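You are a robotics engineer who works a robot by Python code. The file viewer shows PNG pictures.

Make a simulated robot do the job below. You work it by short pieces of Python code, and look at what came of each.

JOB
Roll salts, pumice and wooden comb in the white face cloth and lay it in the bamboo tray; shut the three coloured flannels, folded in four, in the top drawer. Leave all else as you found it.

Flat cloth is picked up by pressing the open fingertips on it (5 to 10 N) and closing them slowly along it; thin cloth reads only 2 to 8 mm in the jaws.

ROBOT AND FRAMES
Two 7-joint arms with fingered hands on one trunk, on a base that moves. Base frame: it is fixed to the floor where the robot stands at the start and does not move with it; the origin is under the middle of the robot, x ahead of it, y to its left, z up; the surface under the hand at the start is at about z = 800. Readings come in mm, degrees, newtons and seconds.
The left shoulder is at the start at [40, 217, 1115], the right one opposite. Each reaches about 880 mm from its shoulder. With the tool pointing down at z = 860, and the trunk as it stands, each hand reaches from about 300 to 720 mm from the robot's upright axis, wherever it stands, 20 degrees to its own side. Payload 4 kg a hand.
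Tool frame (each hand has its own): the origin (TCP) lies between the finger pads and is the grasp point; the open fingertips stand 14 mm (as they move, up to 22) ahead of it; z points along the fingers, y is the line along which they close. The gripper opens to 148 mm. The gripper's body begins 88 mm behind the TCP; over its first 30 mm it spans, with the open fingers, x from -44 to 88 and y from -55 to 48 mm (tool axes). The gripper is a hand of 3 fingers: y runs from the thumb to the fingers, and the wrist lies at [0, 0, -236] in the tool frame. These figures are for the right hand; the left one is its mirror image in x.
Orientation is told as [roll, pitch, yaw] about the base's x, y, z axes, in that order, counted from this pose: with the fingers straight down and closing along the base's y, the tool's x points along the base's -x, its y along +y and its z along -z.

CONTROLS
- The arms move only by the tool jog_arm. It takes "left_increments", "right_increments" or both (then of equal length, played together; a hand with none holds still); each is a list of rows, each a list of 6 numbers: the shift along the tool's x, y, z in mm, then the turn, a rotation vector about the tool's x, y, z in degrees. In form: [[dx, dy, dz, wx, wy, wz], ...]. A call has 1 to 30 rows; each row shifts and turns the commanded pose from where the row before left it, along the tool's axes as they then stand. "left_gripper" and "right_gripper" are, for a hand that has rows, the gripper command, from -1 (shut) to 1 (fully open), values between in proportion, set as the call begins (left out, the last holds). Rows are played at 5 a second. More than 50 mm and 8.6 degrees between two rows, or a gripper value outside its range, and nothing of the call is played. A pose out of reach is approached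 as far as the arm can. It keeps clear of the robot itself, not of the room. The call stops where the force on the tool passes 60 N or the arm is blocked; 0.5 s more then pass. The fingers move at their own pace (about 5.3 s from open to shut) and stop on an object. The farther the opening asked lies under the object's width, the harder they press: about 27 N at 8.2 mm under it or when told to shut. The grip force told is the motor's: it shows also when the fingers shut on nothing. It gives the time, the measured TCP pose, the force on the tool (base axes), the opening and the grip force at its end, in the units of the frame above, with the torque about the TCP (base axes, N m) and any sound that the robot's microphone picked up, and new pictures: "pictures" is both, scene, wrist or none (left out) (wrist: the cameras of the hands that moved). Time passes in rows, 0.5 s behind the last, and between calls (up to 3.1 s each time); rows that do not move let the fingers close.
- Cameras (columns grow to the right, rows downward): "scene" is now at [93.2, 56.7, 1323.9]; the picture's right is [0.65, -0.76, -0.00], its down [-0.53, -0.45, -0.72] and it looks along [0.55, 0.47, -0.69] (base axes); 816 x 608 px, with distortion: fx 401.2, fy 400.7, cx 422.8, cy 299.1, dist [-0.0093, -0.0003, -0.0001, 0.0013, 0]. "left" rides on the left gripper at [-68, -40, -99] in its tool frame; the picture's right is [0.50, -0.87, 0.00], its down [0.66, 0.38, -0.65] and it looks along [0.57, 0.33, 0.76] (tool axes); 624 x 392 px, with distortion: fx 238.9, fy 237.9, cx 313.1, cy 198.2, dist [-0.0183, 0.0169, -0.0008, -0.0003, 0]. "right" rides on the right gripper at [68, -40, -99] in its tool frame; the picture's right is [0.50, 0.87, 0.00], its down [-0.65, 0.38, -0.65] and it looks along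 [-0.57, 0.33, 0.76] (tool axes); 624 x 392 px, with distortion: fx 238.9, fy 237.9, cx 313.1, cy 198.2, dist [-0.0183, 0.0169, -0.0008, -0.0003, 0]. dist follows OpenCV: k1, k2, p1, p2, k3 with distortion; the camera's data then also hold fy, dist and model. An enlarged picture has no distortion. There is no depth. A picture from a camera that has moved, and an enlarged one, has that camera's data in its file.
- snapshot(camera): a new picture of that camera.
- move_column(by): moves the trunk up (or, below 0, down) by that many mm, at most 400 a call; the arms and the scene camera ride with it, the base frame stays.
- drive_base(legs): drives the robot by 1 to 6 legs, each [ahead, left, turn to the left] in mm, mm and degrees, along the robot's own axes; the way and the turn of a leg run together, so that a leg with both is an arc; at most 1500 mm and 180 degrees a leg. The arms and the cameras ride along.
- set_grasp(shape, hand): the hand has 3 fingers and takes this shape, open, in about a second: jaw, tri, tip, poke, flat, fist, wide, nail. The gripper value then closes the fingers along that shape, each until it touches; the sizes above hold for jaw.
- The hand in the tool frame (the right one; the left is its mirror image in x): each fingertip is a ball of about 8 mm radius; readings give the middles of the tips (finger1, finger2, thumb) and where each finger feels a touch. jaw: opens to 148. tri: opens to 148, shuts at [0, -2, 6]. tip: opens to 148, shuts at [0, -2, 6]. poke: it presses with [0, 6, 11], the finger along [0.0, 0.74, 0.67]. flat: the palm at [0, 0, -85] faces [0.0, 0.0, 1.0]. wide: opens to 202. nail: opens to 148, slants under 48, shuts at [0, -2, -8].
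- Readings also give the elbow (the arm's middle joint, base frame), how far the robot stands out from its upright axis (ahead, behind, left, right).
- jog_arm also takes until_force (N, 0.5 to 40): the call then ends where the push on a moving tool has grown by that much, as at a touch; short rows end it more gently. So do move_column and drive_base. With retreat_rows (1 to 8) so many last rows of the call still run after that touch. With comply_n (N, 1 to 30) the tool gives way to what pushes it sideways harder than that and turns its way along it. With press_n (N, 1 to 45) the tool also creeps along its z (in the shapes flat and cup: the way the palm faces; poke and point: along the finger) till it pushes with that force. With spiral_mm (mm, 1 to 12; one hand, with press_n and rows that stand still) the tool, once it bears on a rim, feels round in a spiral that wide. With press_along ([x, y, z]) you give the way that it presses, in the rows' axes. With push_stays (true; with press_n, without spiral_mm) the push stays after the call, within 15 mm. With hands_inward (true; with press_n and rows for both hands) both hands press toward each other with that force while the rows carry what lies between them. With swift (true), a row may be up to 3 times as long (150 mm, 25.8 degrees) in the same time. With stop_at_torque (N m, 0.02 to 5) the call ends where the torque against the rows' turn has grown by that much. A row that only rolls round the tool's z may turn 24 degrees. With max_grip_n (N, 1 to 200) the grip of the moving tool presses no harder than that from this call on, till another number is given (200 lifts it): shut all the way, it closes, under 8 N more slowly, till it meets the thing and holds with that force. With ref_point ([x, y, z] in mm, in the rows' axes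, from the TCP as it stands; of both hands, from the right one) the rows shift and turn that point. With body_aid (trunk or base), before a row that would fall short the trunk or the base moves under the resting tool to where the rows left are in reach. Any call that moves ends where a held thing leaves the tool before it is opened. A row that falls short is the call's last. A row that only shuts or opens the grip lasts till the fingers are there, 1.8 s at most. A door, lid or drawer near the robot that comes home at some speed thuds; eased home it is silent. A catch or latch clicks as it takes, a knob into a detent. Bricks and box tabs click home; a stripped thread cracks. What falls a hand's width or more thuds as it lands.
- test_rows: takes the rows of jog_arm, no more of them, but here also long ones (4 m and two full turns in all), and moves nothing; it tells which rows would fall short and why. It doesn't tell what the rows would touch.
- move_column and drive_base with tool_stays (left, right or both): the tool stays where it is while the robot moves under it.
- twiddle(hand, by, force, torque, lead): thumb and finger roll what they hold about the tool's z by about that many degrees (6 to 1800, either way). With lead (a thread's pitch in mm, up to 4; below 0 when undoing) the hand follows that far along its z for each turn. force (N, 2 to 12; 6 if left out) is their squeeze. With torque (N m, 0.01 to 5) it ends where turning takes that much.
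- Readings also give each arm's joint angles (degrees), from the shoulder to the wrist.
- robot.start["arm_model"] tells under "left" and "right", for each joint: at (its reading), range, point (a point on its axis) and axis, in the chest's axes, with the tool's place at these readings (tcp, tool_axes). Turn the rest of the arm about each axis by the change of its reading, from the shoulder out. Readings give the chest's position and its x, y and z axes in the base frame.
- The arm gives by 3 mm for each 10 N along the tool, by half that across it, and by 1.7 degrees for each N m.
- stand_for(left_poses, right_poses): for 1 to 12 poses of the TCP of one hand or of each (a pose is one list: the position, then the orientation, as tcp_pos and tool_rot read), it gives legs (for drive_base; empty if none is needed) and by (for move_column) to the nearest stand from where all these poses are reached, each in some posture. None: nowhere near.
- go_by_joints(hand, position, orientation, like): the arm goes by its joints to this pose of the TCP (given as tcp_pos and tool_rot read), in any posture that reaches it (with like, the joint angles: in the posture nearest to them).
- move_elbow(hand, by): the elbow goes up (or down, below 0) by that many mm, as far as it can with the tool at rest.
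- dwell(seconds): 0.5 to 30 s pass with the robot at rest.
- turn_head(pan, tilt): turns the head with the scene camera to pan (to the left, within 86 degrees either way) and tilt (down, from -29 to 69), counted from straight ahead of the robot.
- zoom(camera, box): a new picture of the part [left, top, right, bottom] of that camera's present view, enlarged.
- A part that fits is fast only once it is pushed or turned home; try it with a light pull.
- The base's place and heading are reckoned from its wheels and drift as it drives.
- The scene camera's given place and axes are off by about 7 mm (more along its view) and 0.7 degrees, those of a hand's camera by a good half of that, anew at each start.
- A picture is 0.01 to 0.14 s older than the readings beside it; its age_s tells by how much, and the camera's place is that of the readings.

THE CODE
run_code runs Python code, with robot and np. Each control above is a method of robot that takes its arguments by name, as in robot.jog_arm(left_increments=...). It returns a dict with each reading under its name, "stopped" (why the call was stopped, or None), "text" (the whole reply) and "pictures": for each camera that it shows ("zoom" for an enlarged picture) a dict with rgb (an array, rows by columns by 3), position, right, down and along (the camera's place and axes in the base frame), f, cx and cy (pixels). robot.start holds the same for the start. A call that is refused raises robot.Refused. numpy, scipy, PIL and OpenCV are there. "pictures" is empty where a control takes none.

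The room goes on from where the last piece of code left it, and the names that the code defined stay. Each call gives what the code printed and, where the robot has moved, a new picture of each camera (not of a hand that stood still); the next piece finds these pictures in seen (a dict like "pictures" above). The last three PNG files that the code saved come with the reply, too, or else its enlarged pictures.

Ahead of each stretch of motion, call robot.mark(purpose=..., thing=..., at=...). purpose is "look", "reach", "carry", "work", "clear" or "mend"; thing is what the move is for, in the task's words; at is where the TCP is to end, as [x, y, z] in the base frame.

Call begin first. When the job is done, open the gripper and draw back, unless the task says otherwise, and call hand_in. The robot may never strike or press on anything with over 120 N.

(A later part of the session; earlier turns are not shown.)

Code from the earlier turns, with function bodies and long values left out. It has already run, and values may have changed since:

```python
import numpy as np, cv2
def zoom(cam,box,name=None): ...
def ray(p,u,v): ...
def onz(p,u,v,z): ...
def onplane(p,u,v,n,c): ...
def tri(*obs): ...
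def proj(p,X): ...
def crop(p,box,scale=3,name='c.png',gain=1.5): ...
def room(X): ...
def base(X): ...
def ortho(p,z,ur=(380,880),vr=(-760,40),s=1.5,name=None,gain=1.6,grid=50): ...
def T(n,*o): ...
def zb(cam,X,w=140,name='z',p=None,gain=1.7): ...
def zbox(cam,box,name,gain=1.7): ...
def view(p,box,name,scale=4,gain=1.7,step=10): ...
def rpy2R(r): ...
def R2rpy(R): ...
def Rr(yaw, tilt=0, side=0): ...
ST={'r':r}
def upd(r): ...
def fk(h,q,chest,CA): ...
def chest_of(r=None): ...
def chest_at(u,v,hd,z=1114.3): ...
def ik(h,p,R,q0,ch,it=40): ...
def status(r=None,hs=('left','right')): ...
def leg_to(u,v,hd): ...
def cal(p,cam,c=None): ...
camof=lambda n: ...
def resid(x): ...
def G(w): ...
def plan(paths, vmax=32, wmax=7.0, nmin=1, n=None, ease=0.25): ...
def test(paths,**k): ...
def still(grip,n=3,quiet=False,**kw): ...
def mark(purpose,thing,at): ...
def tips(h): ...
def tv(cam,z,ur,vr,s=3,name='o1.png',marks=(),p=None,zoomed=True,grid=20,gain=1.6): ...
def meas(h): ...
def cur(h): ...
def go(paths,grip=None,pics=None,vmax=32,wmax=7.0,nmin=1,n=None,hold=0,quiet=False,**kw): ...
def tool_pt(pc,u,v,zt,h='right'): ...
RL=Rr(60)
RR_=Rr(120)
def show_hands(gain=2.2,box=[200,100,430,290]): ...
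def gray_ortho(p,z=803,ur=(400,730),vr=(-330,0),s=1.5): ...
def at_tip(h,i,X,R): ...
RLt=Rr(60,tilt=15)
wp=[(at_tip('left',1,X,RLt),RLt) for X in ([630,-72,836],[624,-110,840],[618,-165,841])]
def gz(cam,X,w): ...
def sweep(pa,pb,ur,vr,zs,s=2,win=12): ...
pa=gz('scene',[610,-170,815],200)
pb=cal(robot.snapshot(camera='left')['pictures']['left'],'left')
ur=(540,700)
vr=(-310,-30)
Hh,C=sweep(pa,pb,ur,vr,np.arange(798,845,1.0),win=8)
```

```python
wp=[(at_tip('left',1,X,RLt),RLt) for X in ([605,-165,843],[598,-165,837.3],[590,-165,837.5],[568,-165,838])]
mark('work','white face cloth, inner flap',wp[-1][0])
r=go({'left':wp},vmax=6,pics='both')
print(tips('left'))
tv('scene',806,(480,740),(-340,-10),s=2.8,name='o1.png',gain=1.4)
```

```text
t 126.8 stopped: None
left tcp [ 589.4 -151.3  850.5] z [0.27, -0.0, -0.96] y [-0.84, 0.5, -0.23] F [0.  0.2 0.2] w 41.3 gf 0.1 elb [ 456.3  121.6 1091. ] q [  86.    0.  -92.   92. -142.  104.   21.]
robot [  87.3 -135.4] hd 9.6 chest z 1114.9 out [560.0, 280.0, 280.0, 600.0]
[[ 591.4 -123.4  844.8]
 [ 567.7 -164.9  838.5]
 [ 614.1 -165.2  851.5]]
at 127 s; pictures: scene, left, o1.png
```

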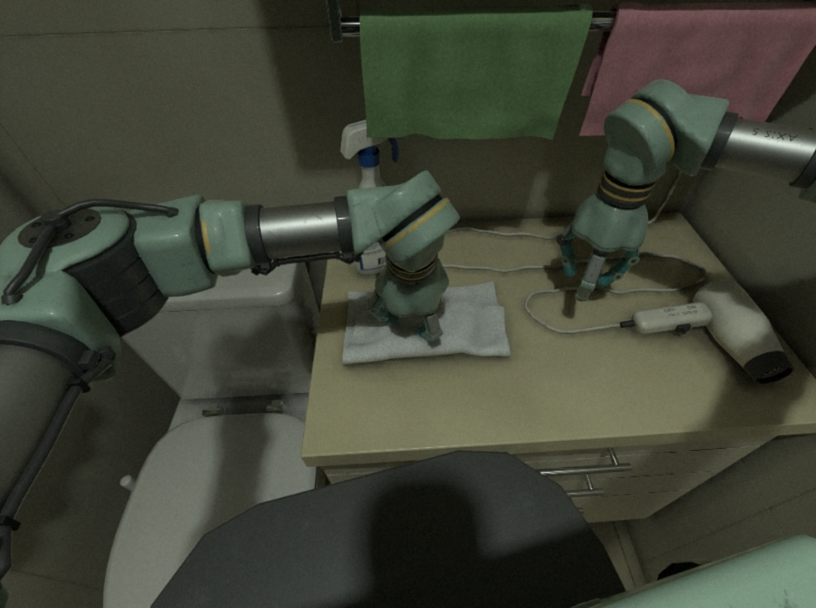

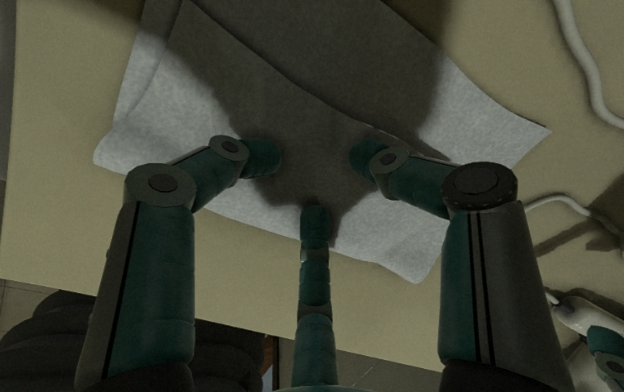

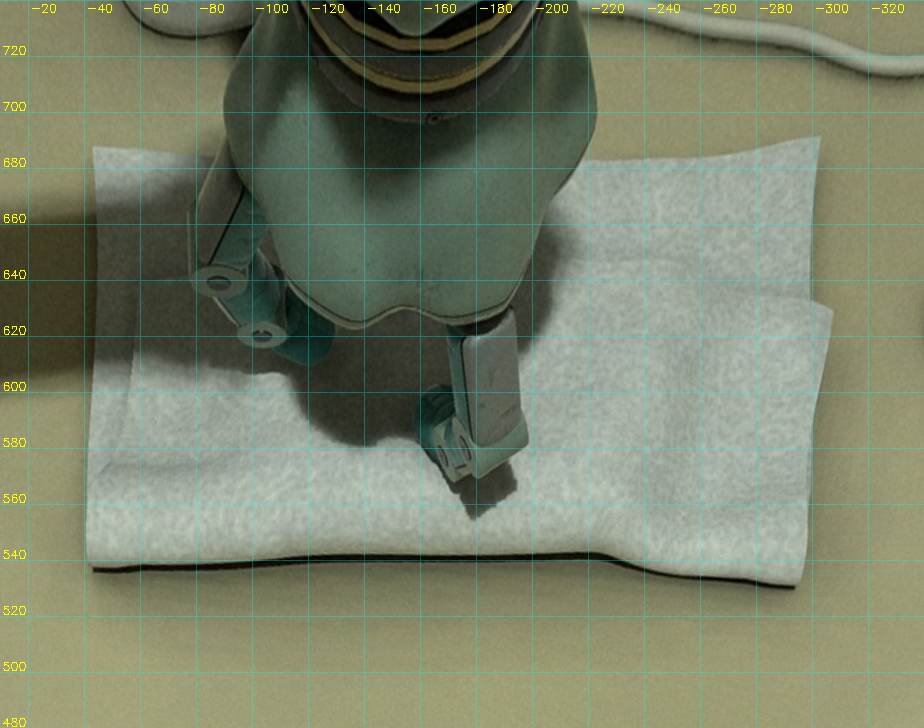

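```python
pathL=[([590,-140,868],Rr(60,tilt=10)),([592,-60,845],RL),([592,-57,826],RL)]
pathR=[([602,-360,868],RR_),([592,-290,845],RR_),([592,-286,826],RR_)]
test({'left':pathL,'right':pathR})
mark('reach','white face cloth, both ends',[592,-286,822])
r=go({'left':pathL,'right':pathR},grip={'left':23,'right':23},vmax=22,quiet=True)
r=still({'left':None,'right':None},n=3,press_n=4)
pl,pr=room(meas('left')[0]),room(meas('right')[0])
mark('work','white face cloth',pr+[-65,0,0])
r=go({'left':[(pl+[-65,0,0],RL)],'right':[(pr+[-65,0,0],RR_)]},vmax=9,press_n=4,pics='both')
tv('scene',804,(440,700),(-340,-10),s=2.8,name='o1.png',gain=1.4)
tv('left',804,(440,700),(-340,-10),s=2.8,name='o2.png',gain=1.8,zoomed=False)
tv('right',804,(440,700),(-340,-10),s=2.8,name='o3.png',gain=1.8,zoomed=False)
```

```text
7 rows; every row is in reach
left 
left model: err 0.2 elbow min [ 444.4  118.6 1079.3] max [ 456.5  179.8 1102.7] q end [  84.   10.  -91.   84. -128.  105.    1.]
right model: err 0.2 elbow min [ 414.4 -609.4 1103.8] max [ 475.7 -536.7 1136.4] q end [  88.   47.  -98.  108. -124.   98.   11.]
t 130.3 stopped: None
left tcp [591.4 -57.3 821.4] z [-0.0, -0.0, -1.0] y [-0.87, 0.5, 0.0] F [ 0.3 -0.4  1.3] w 23.4 gf 0.1 elb [ 444.   183.5 1079. ] q [  84.   10.  -92.   85. -128.  104.    2.]
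right tcp [ 592.7 -285.6  821.9] z [0.0, -0.0, -1.0] y [-0.87, -0.5, -0.0] F [0.1 0.6 1. ] w 22.8 gf 0.1 elb [ 474.7 -536.6 1102.1] q [  88.   47.  -97.  109. -125.   99.   12.]
robot [  87.3 -135.4] hd 9.6 chest z 1114.9 out [610.0, 280.0, 310.0, 540.0]
t 132.9 stopped: None
left tcp [527.6 -57.9 819.7] z [0.0, 0.0, -1.0] y [-0.87, 0.5, -0.0] F [ 2.5 -1.1  4.8] w 21.5 gf 0.0 elb [ 435.5  207.3 1073. ] q [  84.   14.  -92.  102. -131.  106.   14.]
right tcp [ 527.8 -285.5  819.8] z [0.0, 0.0, -1.0] y [-0.87, -0.5, -0.0] F [2.  1.6 2.7] w 22.8 gf 0.0 elb [ 460.6 -555.8 1095. ] q [  86.   51.  -97.  124. -128.  100.   23.]
robot [  87.3 -135.4] hd 9.6 chest z 1114.9 out [550.0, 280.0, 330.0, 550.0]
at 133 s; pictures: scene, right, left, o1.png, o2.png, o3.png
```

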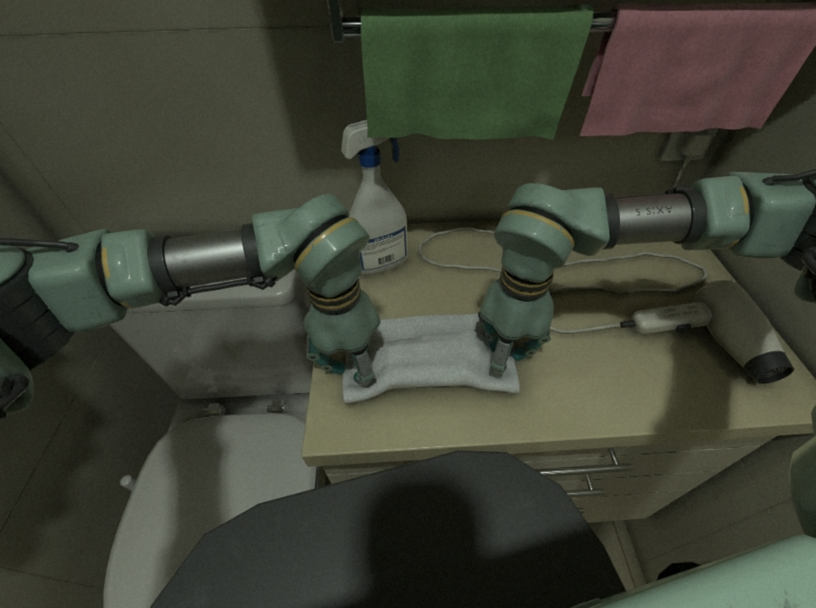

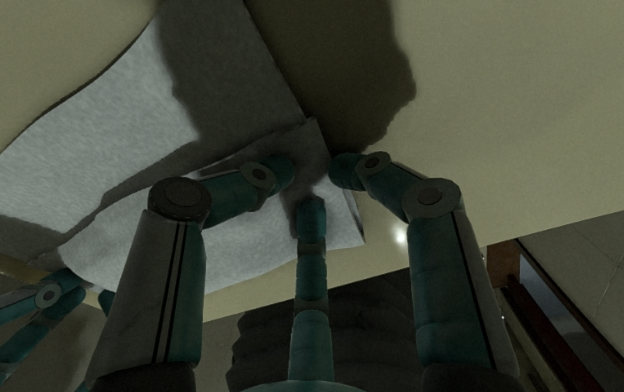

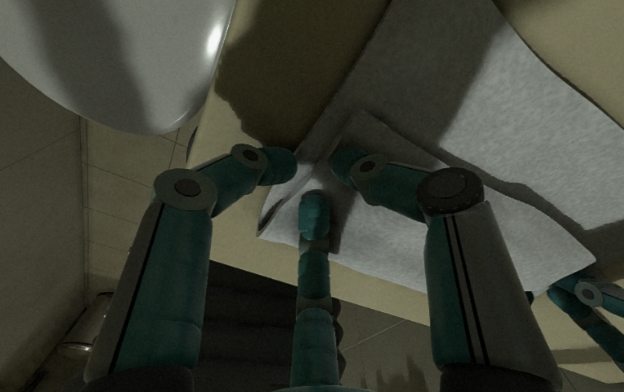

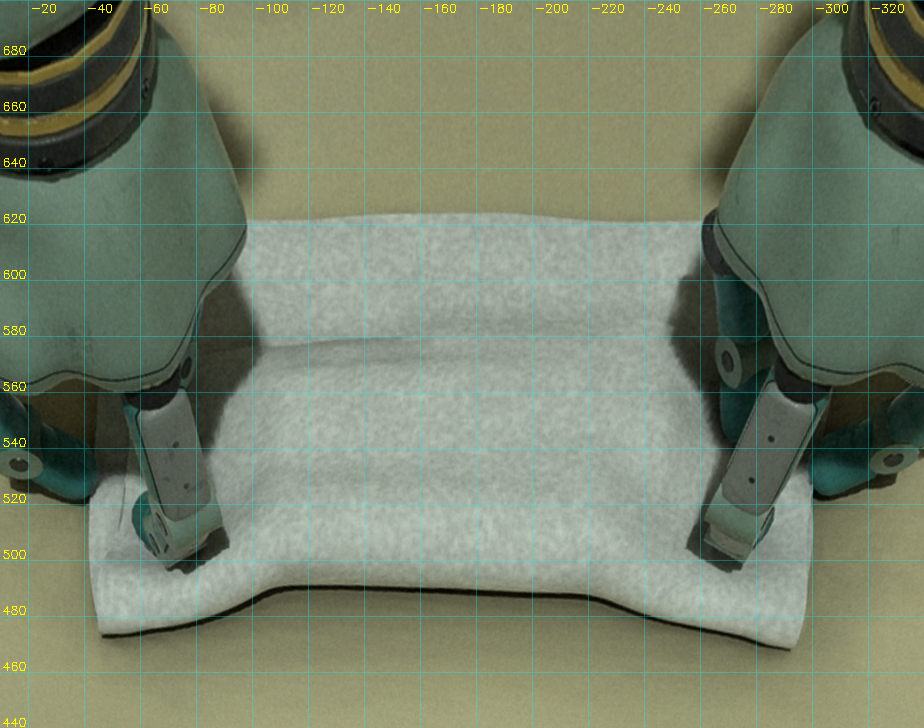

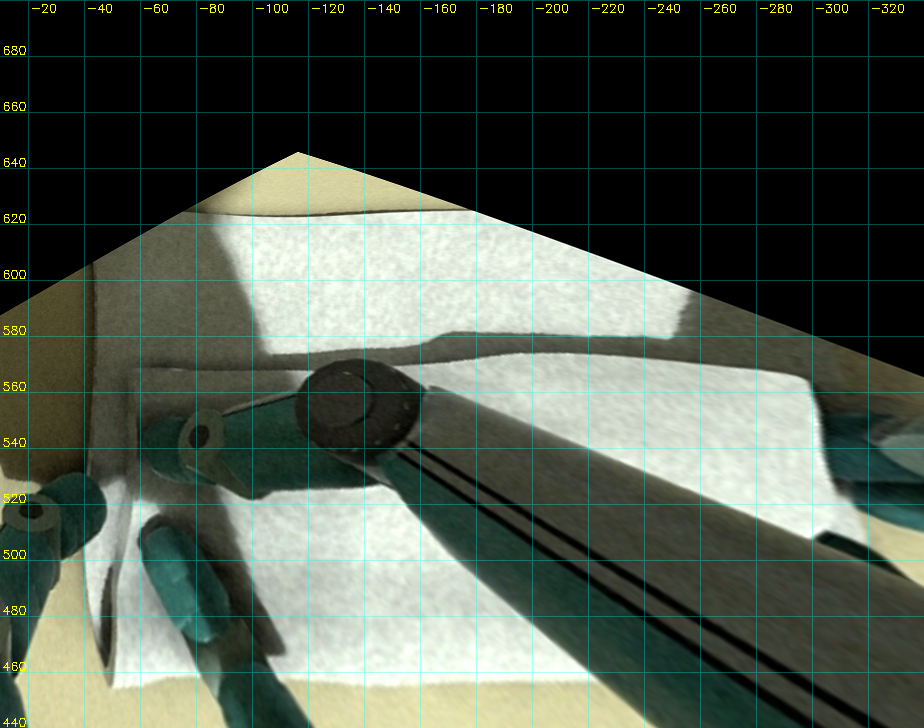

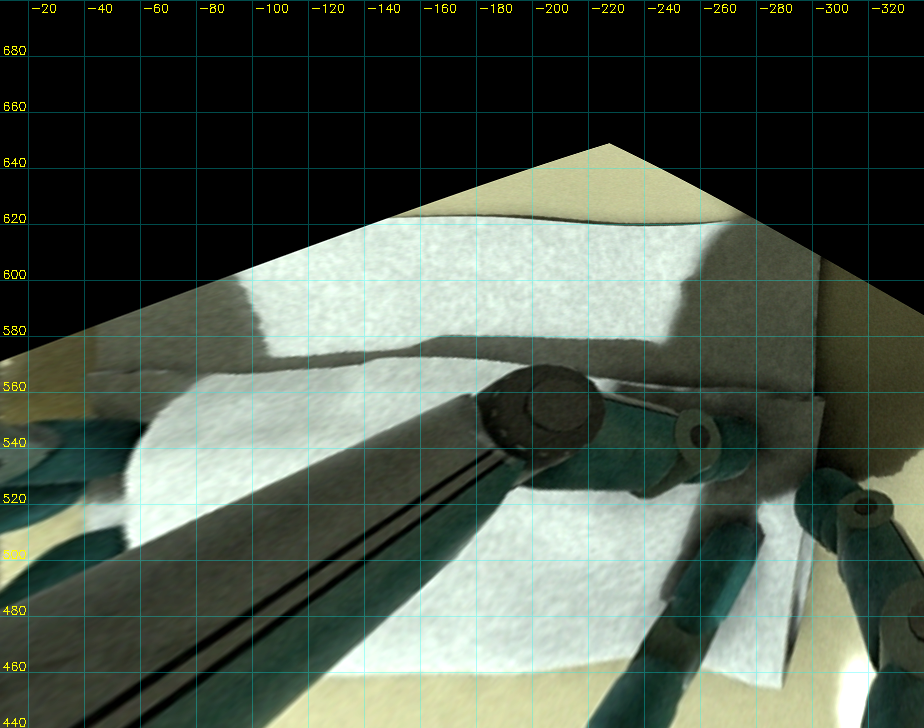

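```python
pathL=[([530,-57,840],RL),([590,-53,846],RL),([606,-51.5,836],RL)]
pathR=[([530,-286,840],RR_),([590,-293,846],RR_),([606,-295,836],RR_)]
mark('reach','white face cloth, far corners',[606,-295,817])
r=go({'left':pathL,'right':pathR},vmax=16,pics='both')
tv('left',803.5,(550,680),(-130,10),s=5,name='o1.png',marks=tips('left'),gain=2)
tv('right',803.5,(550,680),(-350,-210),s=5,name='o2.png',marks=tips('right'),gain=2)
print(tips('left'),tips('right'))
```

```text
t 135.2 stopped: None
left tcp [605.5 -51.1 833.6] z [-0.01, 0.01, -1.0] y [-0.87, 0.5, 0.01] F [ 0.1  0.4 -0.3] w 23.6 gf 0.1 elb [ 446.2  179.9 1093. ] q [  87.    9.  -93.   81. -126.  104.   -0.]
right tcp [ 605.9 -295.2  834.3] z [-0.0, 0.0, -1.0] y [-0.87, -0.5, 0.0] F [0.6 1.4 0. ] w 23.2 gf 0.1 elb [ 471.6 -541.  1108. ] q [  89.   48.  -97.  106. -124.  100.    8.]
robot [  87.3 -135.4] hd 9.6 chest z 1114.9 out [630.0, 280.0, 310.0, 540.0]
[[604.8 -31.8 828. ]
 [588.4 -61.5 828.1]
 [622.  -60.4 827.6]] [[ 606.3 -314.3  828.9]
 [ 588.2 -284.8  828.3]
 [ 622.8 -285.5  828.6]]
at 135 s; pictures: scene, right, left, o1.png, o2.png
```

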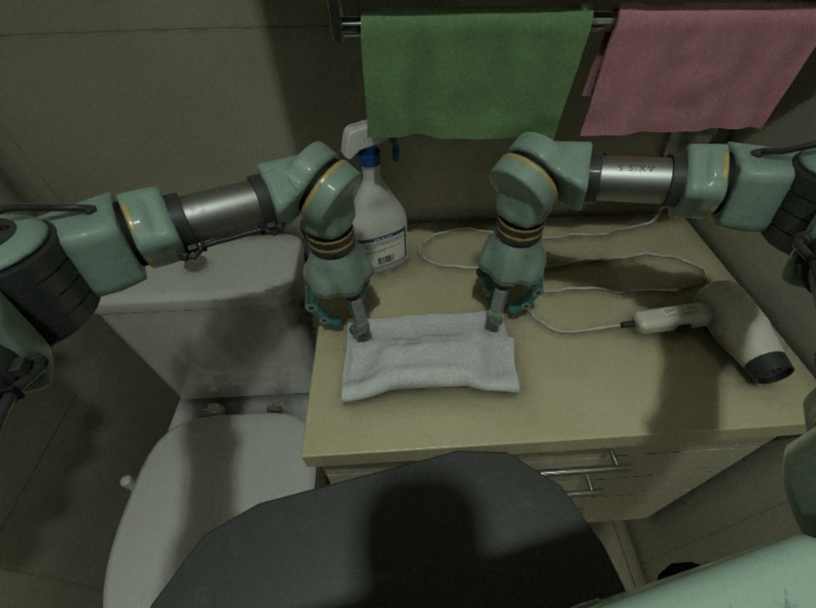

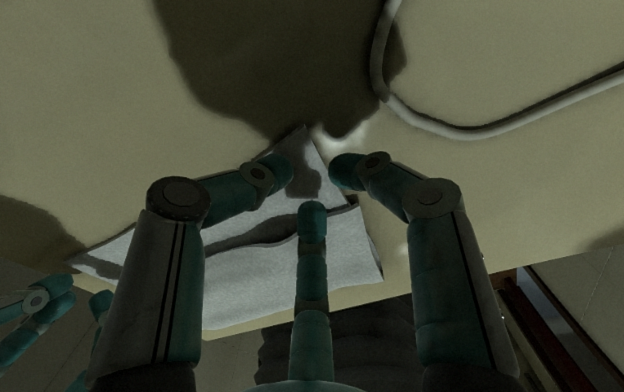

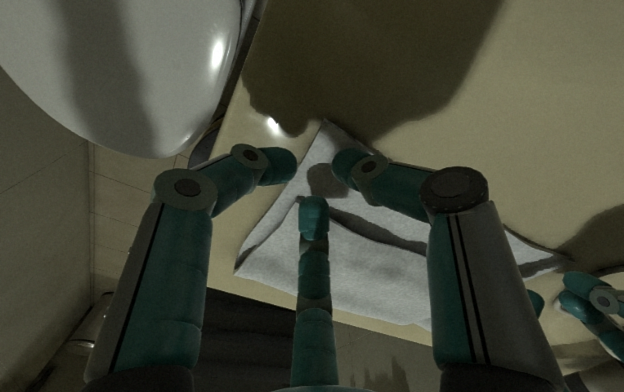

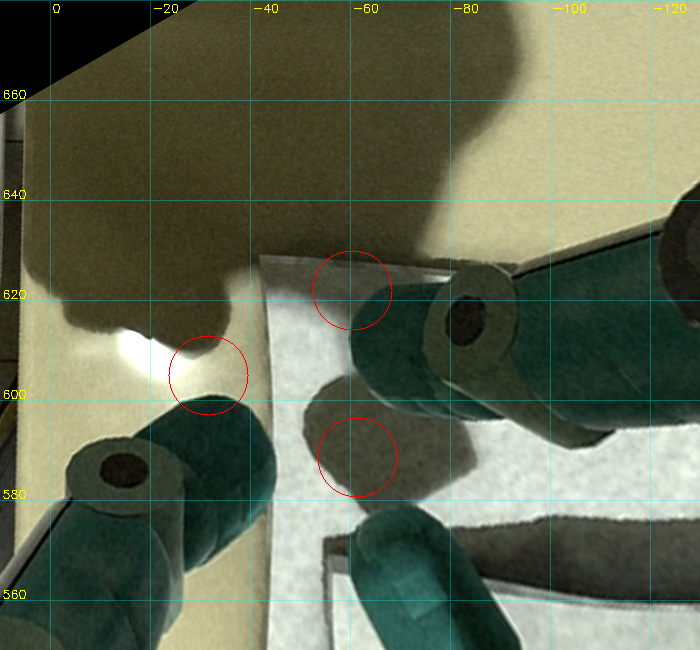

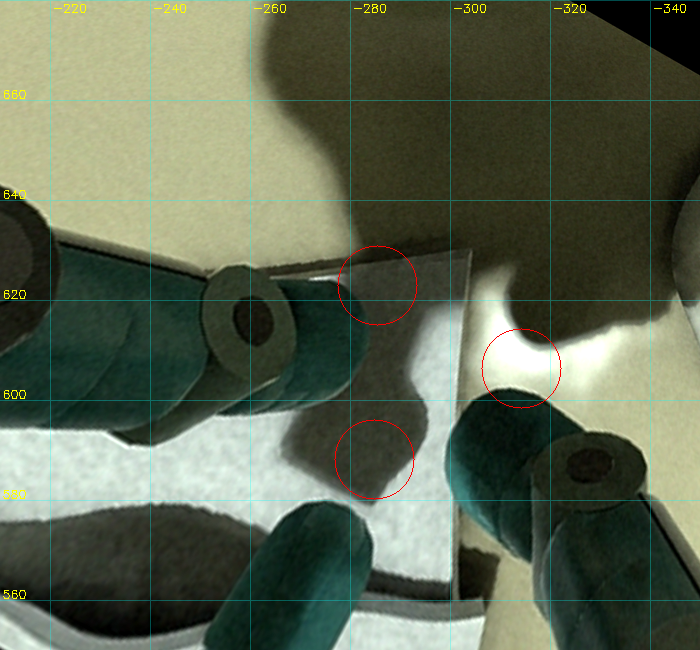

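```python
r=go({'left':[([609.5,-51,821.5],RL)],'right':[([608.5,-295,821],RR_)]},vmax=7,quiet=True)
r=still({'left':None,'right':None},n=4,press_n=7,quiet=True)
print(tips('left'));print(tips('right'),r['left_contact_force'],r['right_contact_force'])
pl,pr=room(meas('left')[0]),room(meas('right')[0])
mark('work','white face cloth, far corners',pr+[-4,3,0])
r=go({'left':[(pl+[-4,-3,0],meas('left')[1])],'right':[(pr+[-4,3,0],meas('right')[1])]},grip={'left':0,'right':0},n=4,hold=3,press_n=7,pics='both')
print(r['left_fingertips'],r['right_fingertips'])
show_hands(box=[230,120,400,260])
```

```text
[[608.8 -32.2 810.3]
 [592.2 -60.5 811.3]
 [626.  -60.8 810.3]]
[[ 609.8 -313.6  811. ]
 [ 593.9 -285.5  811.6]
 [ 626.  -285.6  811. ]] [-0.8, 0.0, 9.2] [0.1, 0.7, 6.8]
t 140.7 stopped: None
left tcp [606.2 -53.9 815.9] z [0.0, -0.0, -1.0] y [-0.87, 0.5, -0.01] F [2.  1.7 7.9] w 0.0 gf 26.9 elb [ 445.7  177.9 1081. ] q [  85.    9.  -93.   81. -127.  102.    1.]
right tcp [ 605.8 -292.1  816.7] z [0.0, 0.0, -1.0] y [-0.87, -0.5, -0.01] F [ 1.6 -0.   7. ] w 0.0 gf 27.5 elb [ 473.3 -538.3 1098. ] q [  87.   48.  -97.  106. -125.   98.    9.]
robot [  87.3 -135.4] hd 9.6 chest z 1114.9 out [620.0, 280.0, 310.0, 540.0]
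[[-3.2, 3.7, 6.4], [6.9, 2.3, 5.5], [-0.7, -5.2, 5.1]] [[4.1, 2.9, 6.2], [-8.3, 3.8, 4.7], [0.3, -6.8, 5.7]]
at 141 s; pictures: scene, right, left, hands.png
```

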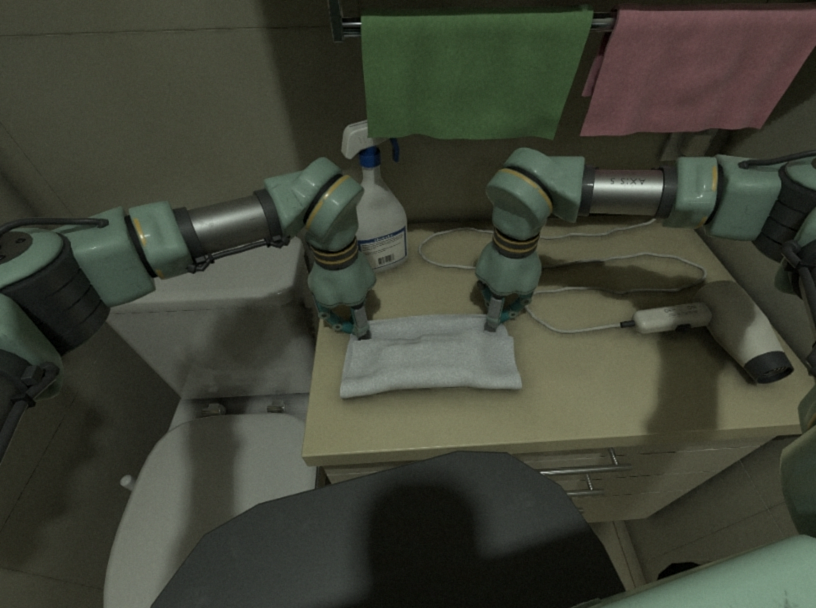

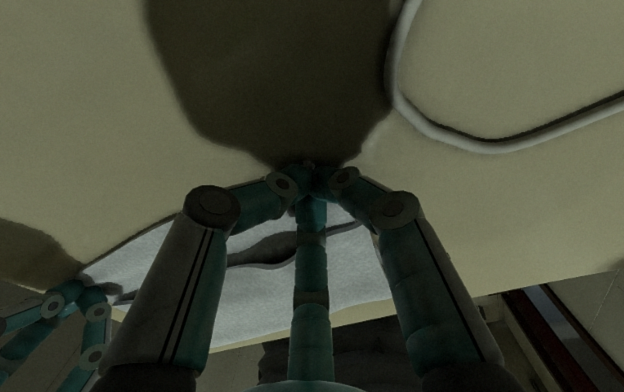

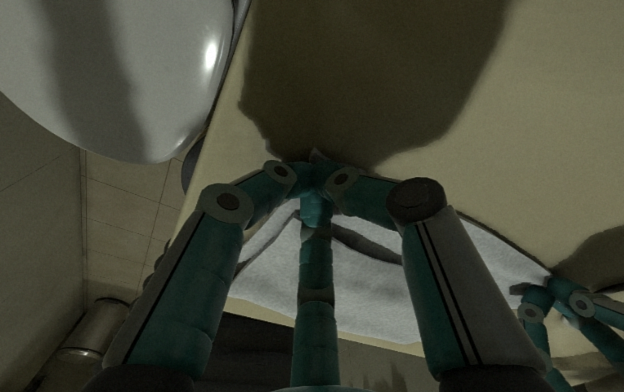

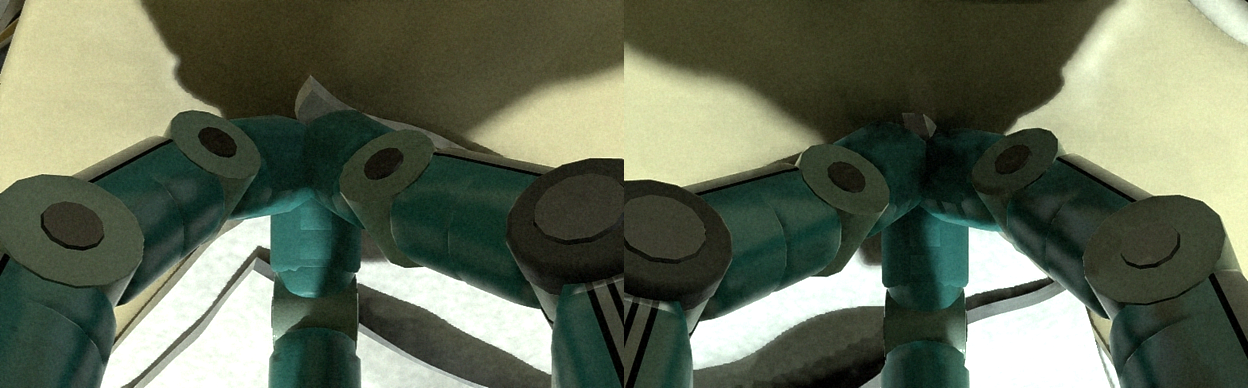

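```python
r=go({'left':[([604,-53,836],RL)],'right':[([604,-293,836],RR_)]},vmax=7,pics='both')
show_hands(box=[180,100,450,290])
q=zbox('scene',[330,280,530,430],'zq',gain=1.4)
```

```text
t 142.2 stopped: None
left tcp [603.5 -53.1 832.2] z [0.0, -0.0, -1.0] y [-0.87, 0.5, -0.0] F [-0.   0.2 -0.7] w 0.0 gf 27.0 elb [ 445.4  181.1 1092. ] q [  87.   10.  -93.   82. -126.  104.    1.]
right tcp [ 602.9 -293.   832.1] z [-0.0, -0.01, -1.0] y [-0.87, -0.5, 0.01] F [ 0.1 -0.2 -0.2] w 0.0 gf 27.3 elb [ 473.3 -538.3 1107. ] q [  89.   48.  -97.  107. -124.  100.    9.]
robot [  87.3 -135.4] hd 9.6 chest z 1114.9 out [620.0, 280.0, 310.0, 540.0]
at 142 s; pictures: scene, right, left, hands.png, zq.png
```

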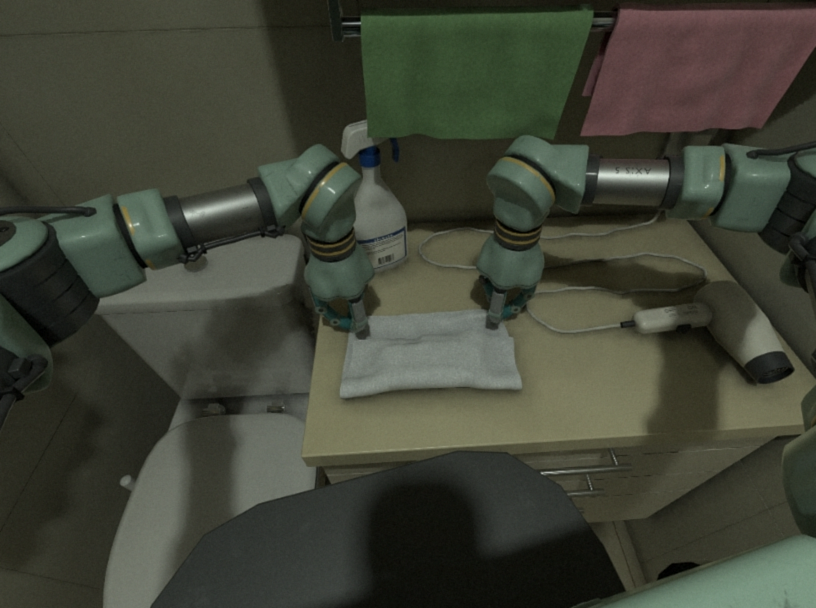

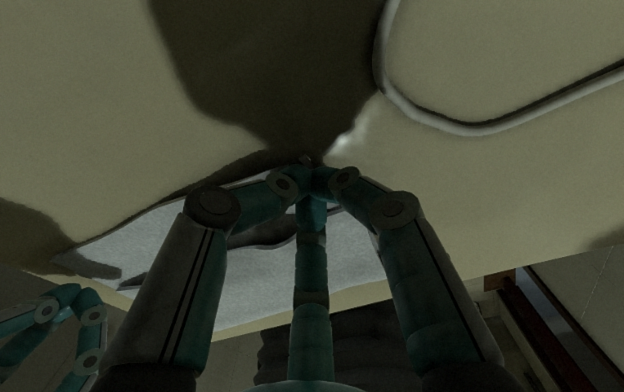

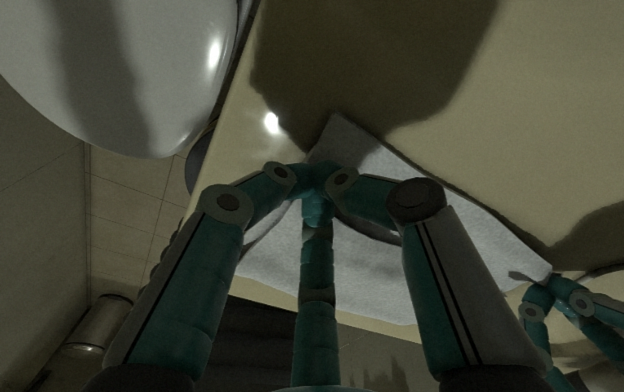

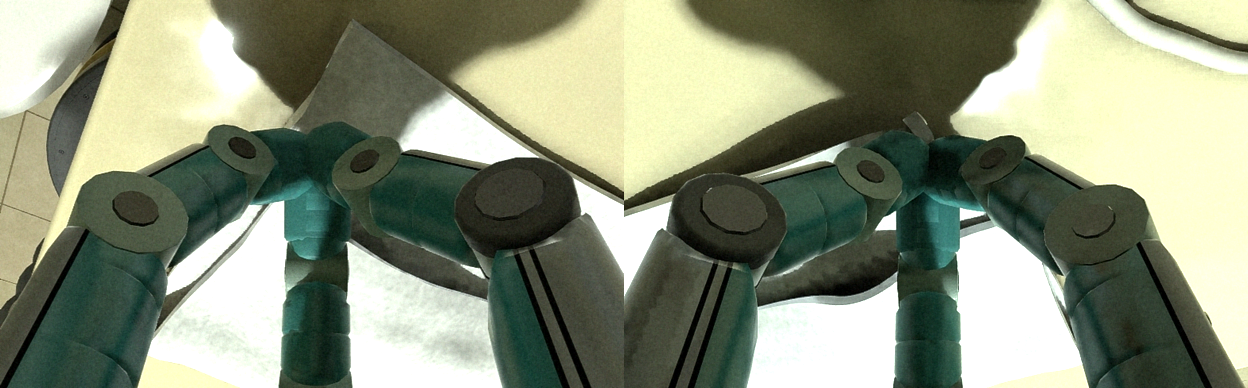

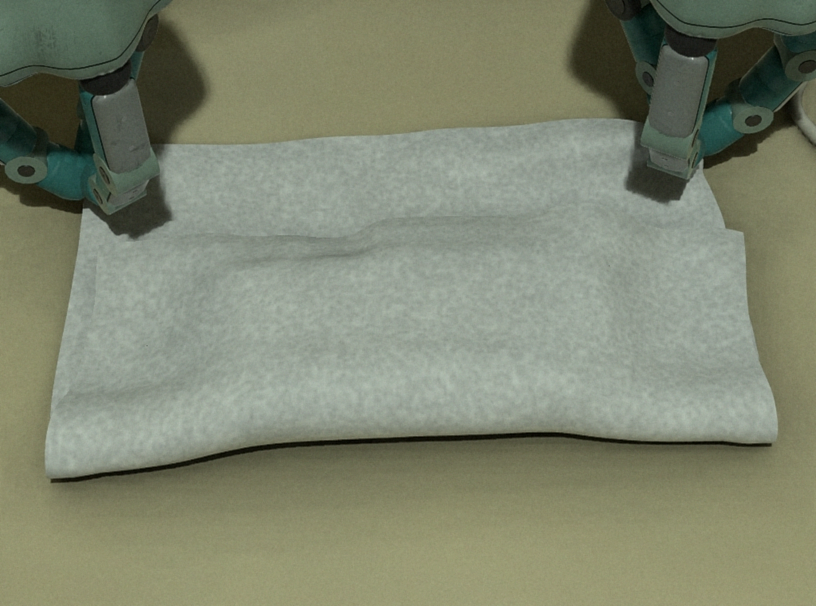

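```python
mark('mend','white face cloth, far left corner',[606,-48,817])
r=go({'left':[([606,-48,828],RL)]},grip={'left':34},n=6,pics='wrist')
tv('left',803.5,(550,680),(-130,10),s=5,name='o1.png',marks=tips('left'),gain=2)
print(tips('left'))
```

```text
t 144.4 stopped: None
left tcp [605.7 -48.4 828.4] z [-0.01, -0.0, -1.0] y [-0.87, 0.5, 0.01] F [ 0.   0.  -0.3] w 35.4 gf 0.1 elb [ 445.7  182.  1091. ] q [  86.   10.  -93.   81. -125.  103.   -1.]
robot [  87.3 -135.4] hd 9.6 chest z 1114.9 out [630.0, 280.0, 310.0, 540.0]
[[604.6 -23.  822.3]
 [584.2 -60.8 822.5]
 [626.7 -60.6 822.1]]
at 144 s; pictures: scene, left, o1.png
```

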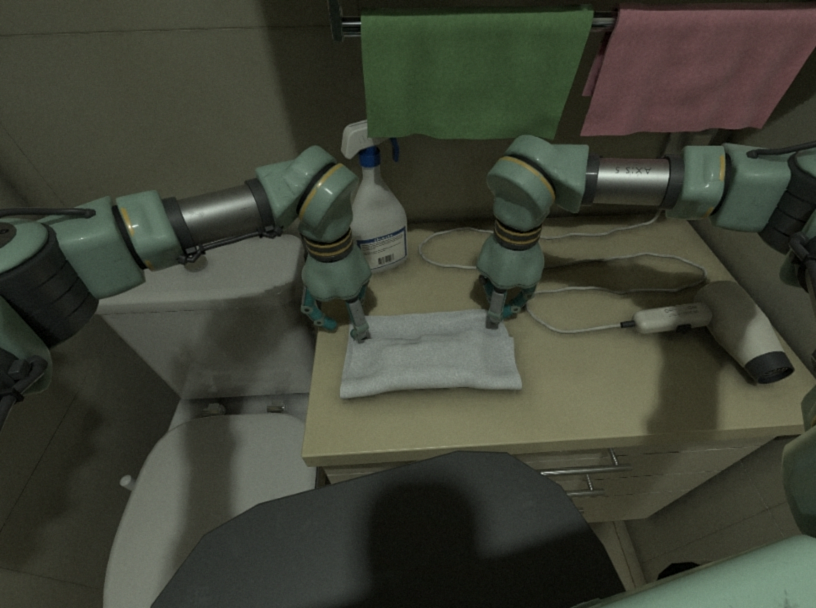

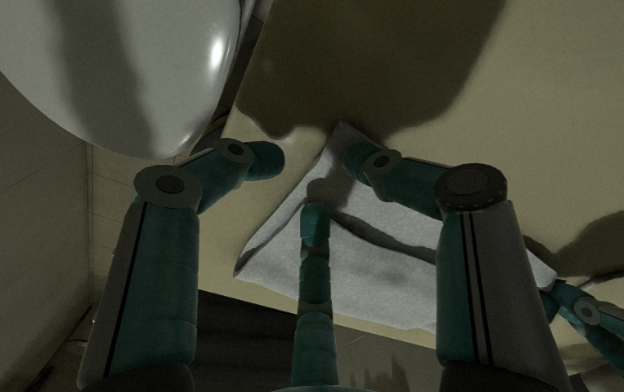

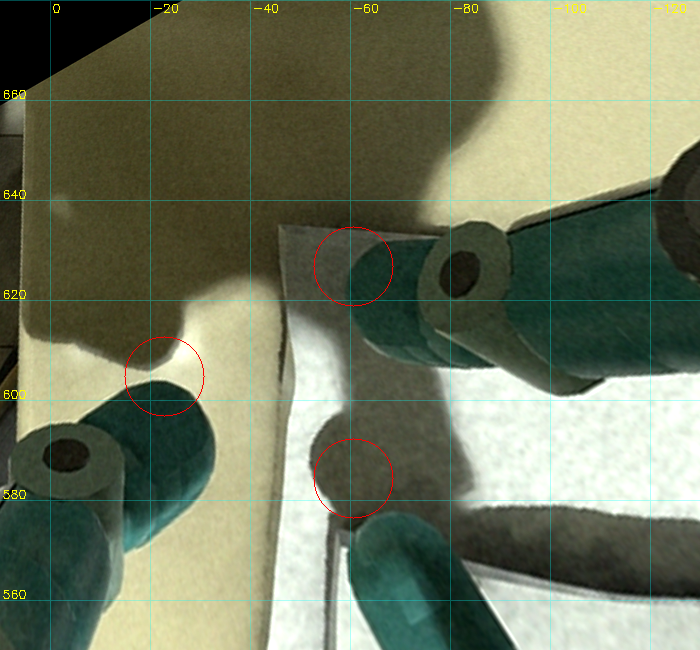

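```python
r=go({'left':[([610.5,-50.5,819.5],RL)]},vmax=6,quiet=True)
r=still({'left':None},n=3,press_n=7,quiet=True)
print(tips('left'),r['left_contact_force'])
pl=room(meas('left')[0])
r=go({'left':[(pl+[-6,-4,0],meas('left')[1])]},grip={'left':0},n=6,hold=3,press_n=7,pics='wrist')
print(r['left_fingertips'])
show_hands(box=[230,120,400,260])
```

```text
[[609.4 -25.3 810.1]
 [589.8 -63.1 810.8]
 [631.4 -63.  810.3]] [-0.2, -0.3, 7.6]
t 150.1 stopped: None
left tcp [605.  -54.8 815.7] z [0.01, -0.0, -1.0] y [-0.87, 0.5, -0.01] F [1.6 0.7 7.2] w 1.3 gf 26.5 elb [ 445.7  177.9 1082. ] q [  85.    9.  -94.   81. -126.  102.    1.]
robot [  87.3 -135.4] hd 9.6 chest z 1114.9 out [620.0, 280.0, 310.0, 540.0]
[[-4.4, 4.1, 6.2], [10.9, 6.6, 4.6], [-0.4, -4.9, 5.0]]
at 150 s; pictures: scene, left, hands.png
```

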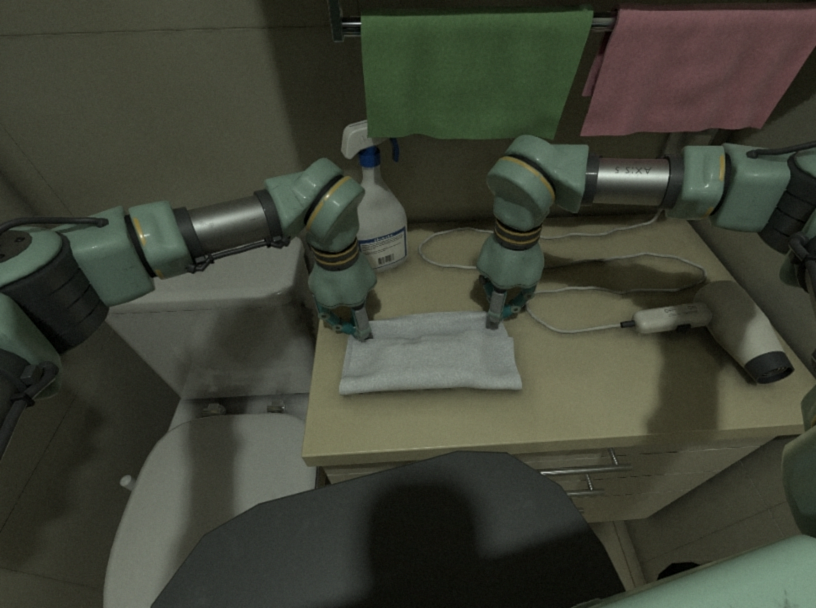

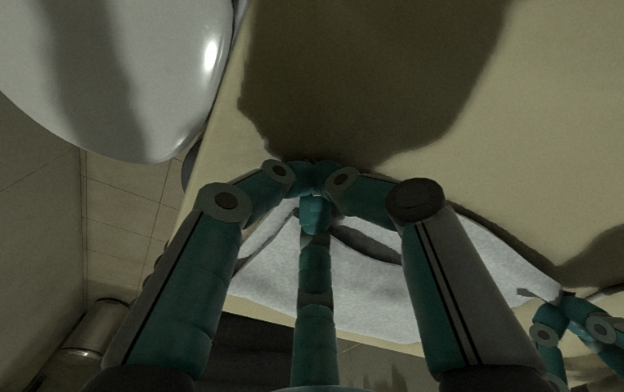

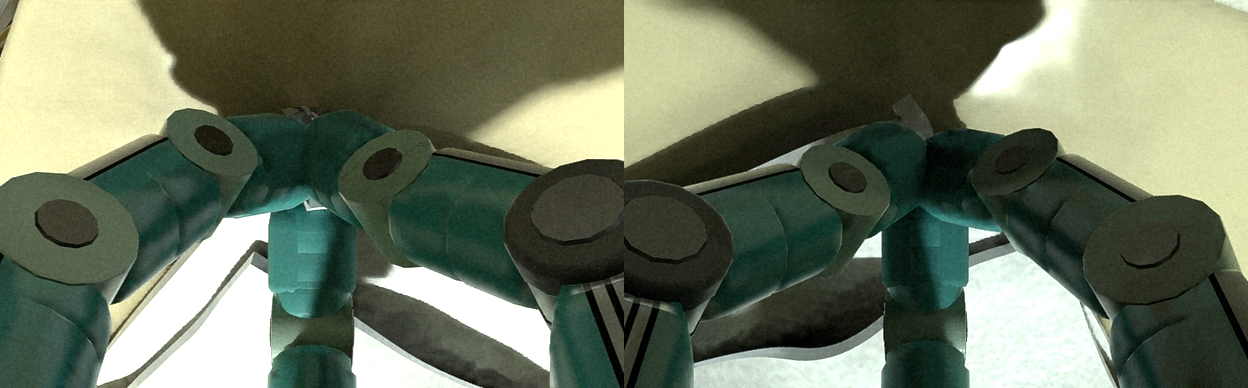

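```python
mark('work','white face cloth, second turn',[475,-293,832])
r=go({'left':[([598,-53,838],RL),([560,-53,858],RL)],'right':[([598,-293,840],RR_),([560,-293,858],RR_)]},vmax=8,pics='both')
q=zbox('scene',[330,280,530,430],'zq',gain=1.4)
```

```text
t 153.0 stopped: None
left tcp [559.1 -52.8 854.2] z [-0.01, 0.0, -1.0] y [-0.87, 0.5, 0.01] F [ 1.  -0.  -0.6] w 1.3 gf 27.0 elb [ 440.4  201.9 1106. ] q [  89.   13.  -92.   95. -125.  106.    8.]
right tcp [ 560.2 -293.7  857.8] z [-0.0, 0.0, -1.0] y [-0.87, -0.5, 0.0] F [ 0.8 -0.4 -0.9] w 0.0 gf 27.3 elb [ 461.6 -556.  1118. ] q [  91.   51.  -96.  118. -124.  103.   14.]
robot [  87.3 -135.4] hd 9.6 chest z 1114.9 out [580.0, 280.0, 320.0, 550.0]
at 154 s; pictures: scene, right, left, zq.png
```

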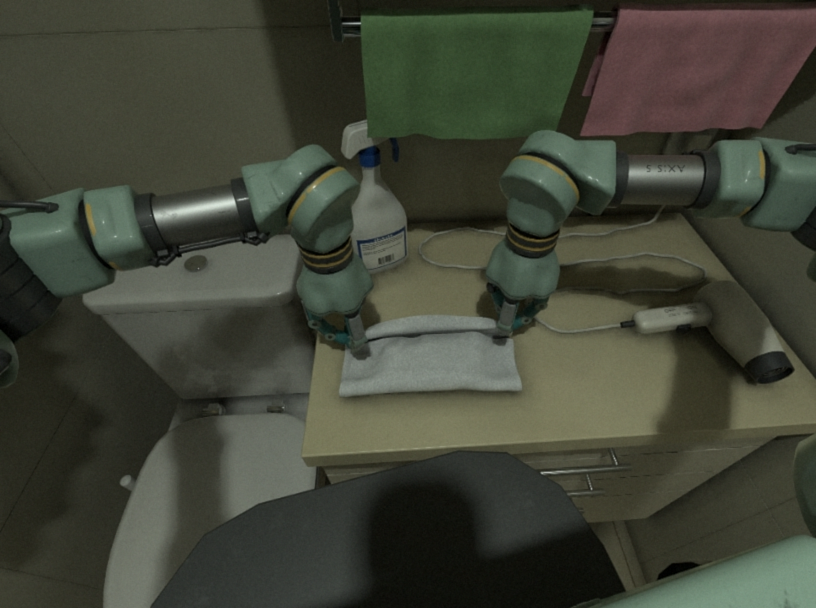

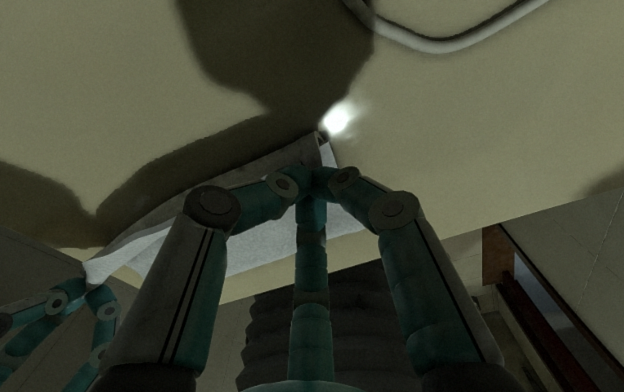

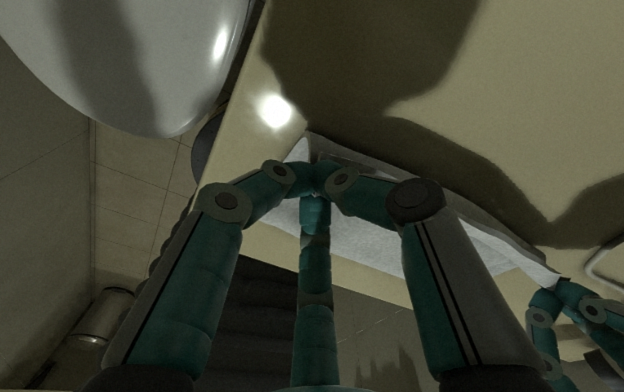

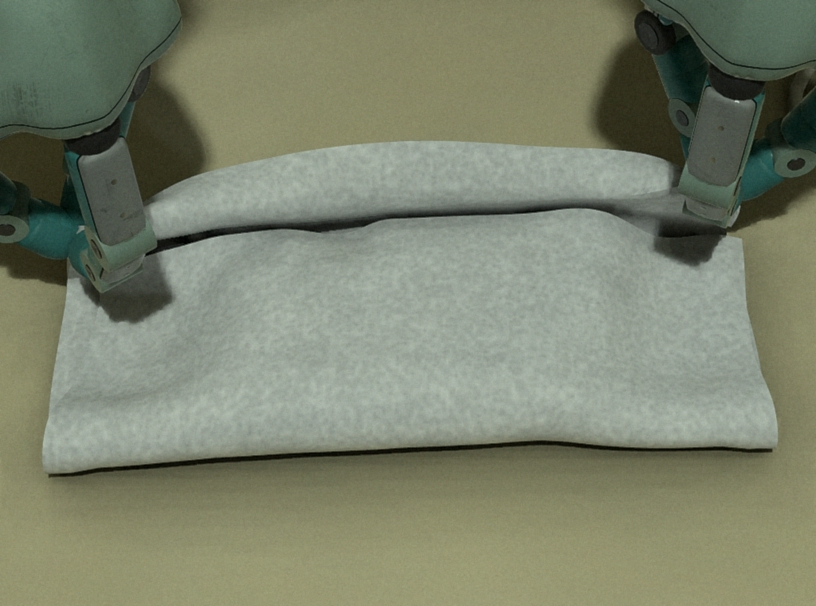

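```python
r=go({'left':[([508,-51,853],RL)],'right':[([508,-295,853],RR_)]},vmax=7,pics='both')
q=zbox('scene',[330,290,530,440],'zq',gain=1.4)
tv('scene',806,(420,640),(-340,-10),s=2.8,name='o1.png',gain=1.4)
```

```text
t 159.5 stopped: None
left tcp [508.  -51.2 852.4] z [0.0, 0.0, -1.0] y [-0.87, 0.5, -0.0] F [ 1.3 -0.2  0.1] w 1.3 gf 27.2 elb [ 433.6  220.1 1100. ] q [  88.   16.  -92.  108. -127.  107.   18.]
right tcp [ 508.5 -295.   852.9] z [0.0, -0.0, -1.0] y [-0.86, -0.5, -0.0] F [0.6 1.  0.5] w 0.0 gf 27.2 elb [ 452.4 -568.1 1112. ] q [  90.   53.  -95.  129. -126.  104.   23.]
robot [  87.3 -135.4] hd 9.6 chest z 1114.9 out [530.0, 280.0, 340.0, 560.0]
at 160 s; pictures: scene, right, left, zq.png, o1.png
```

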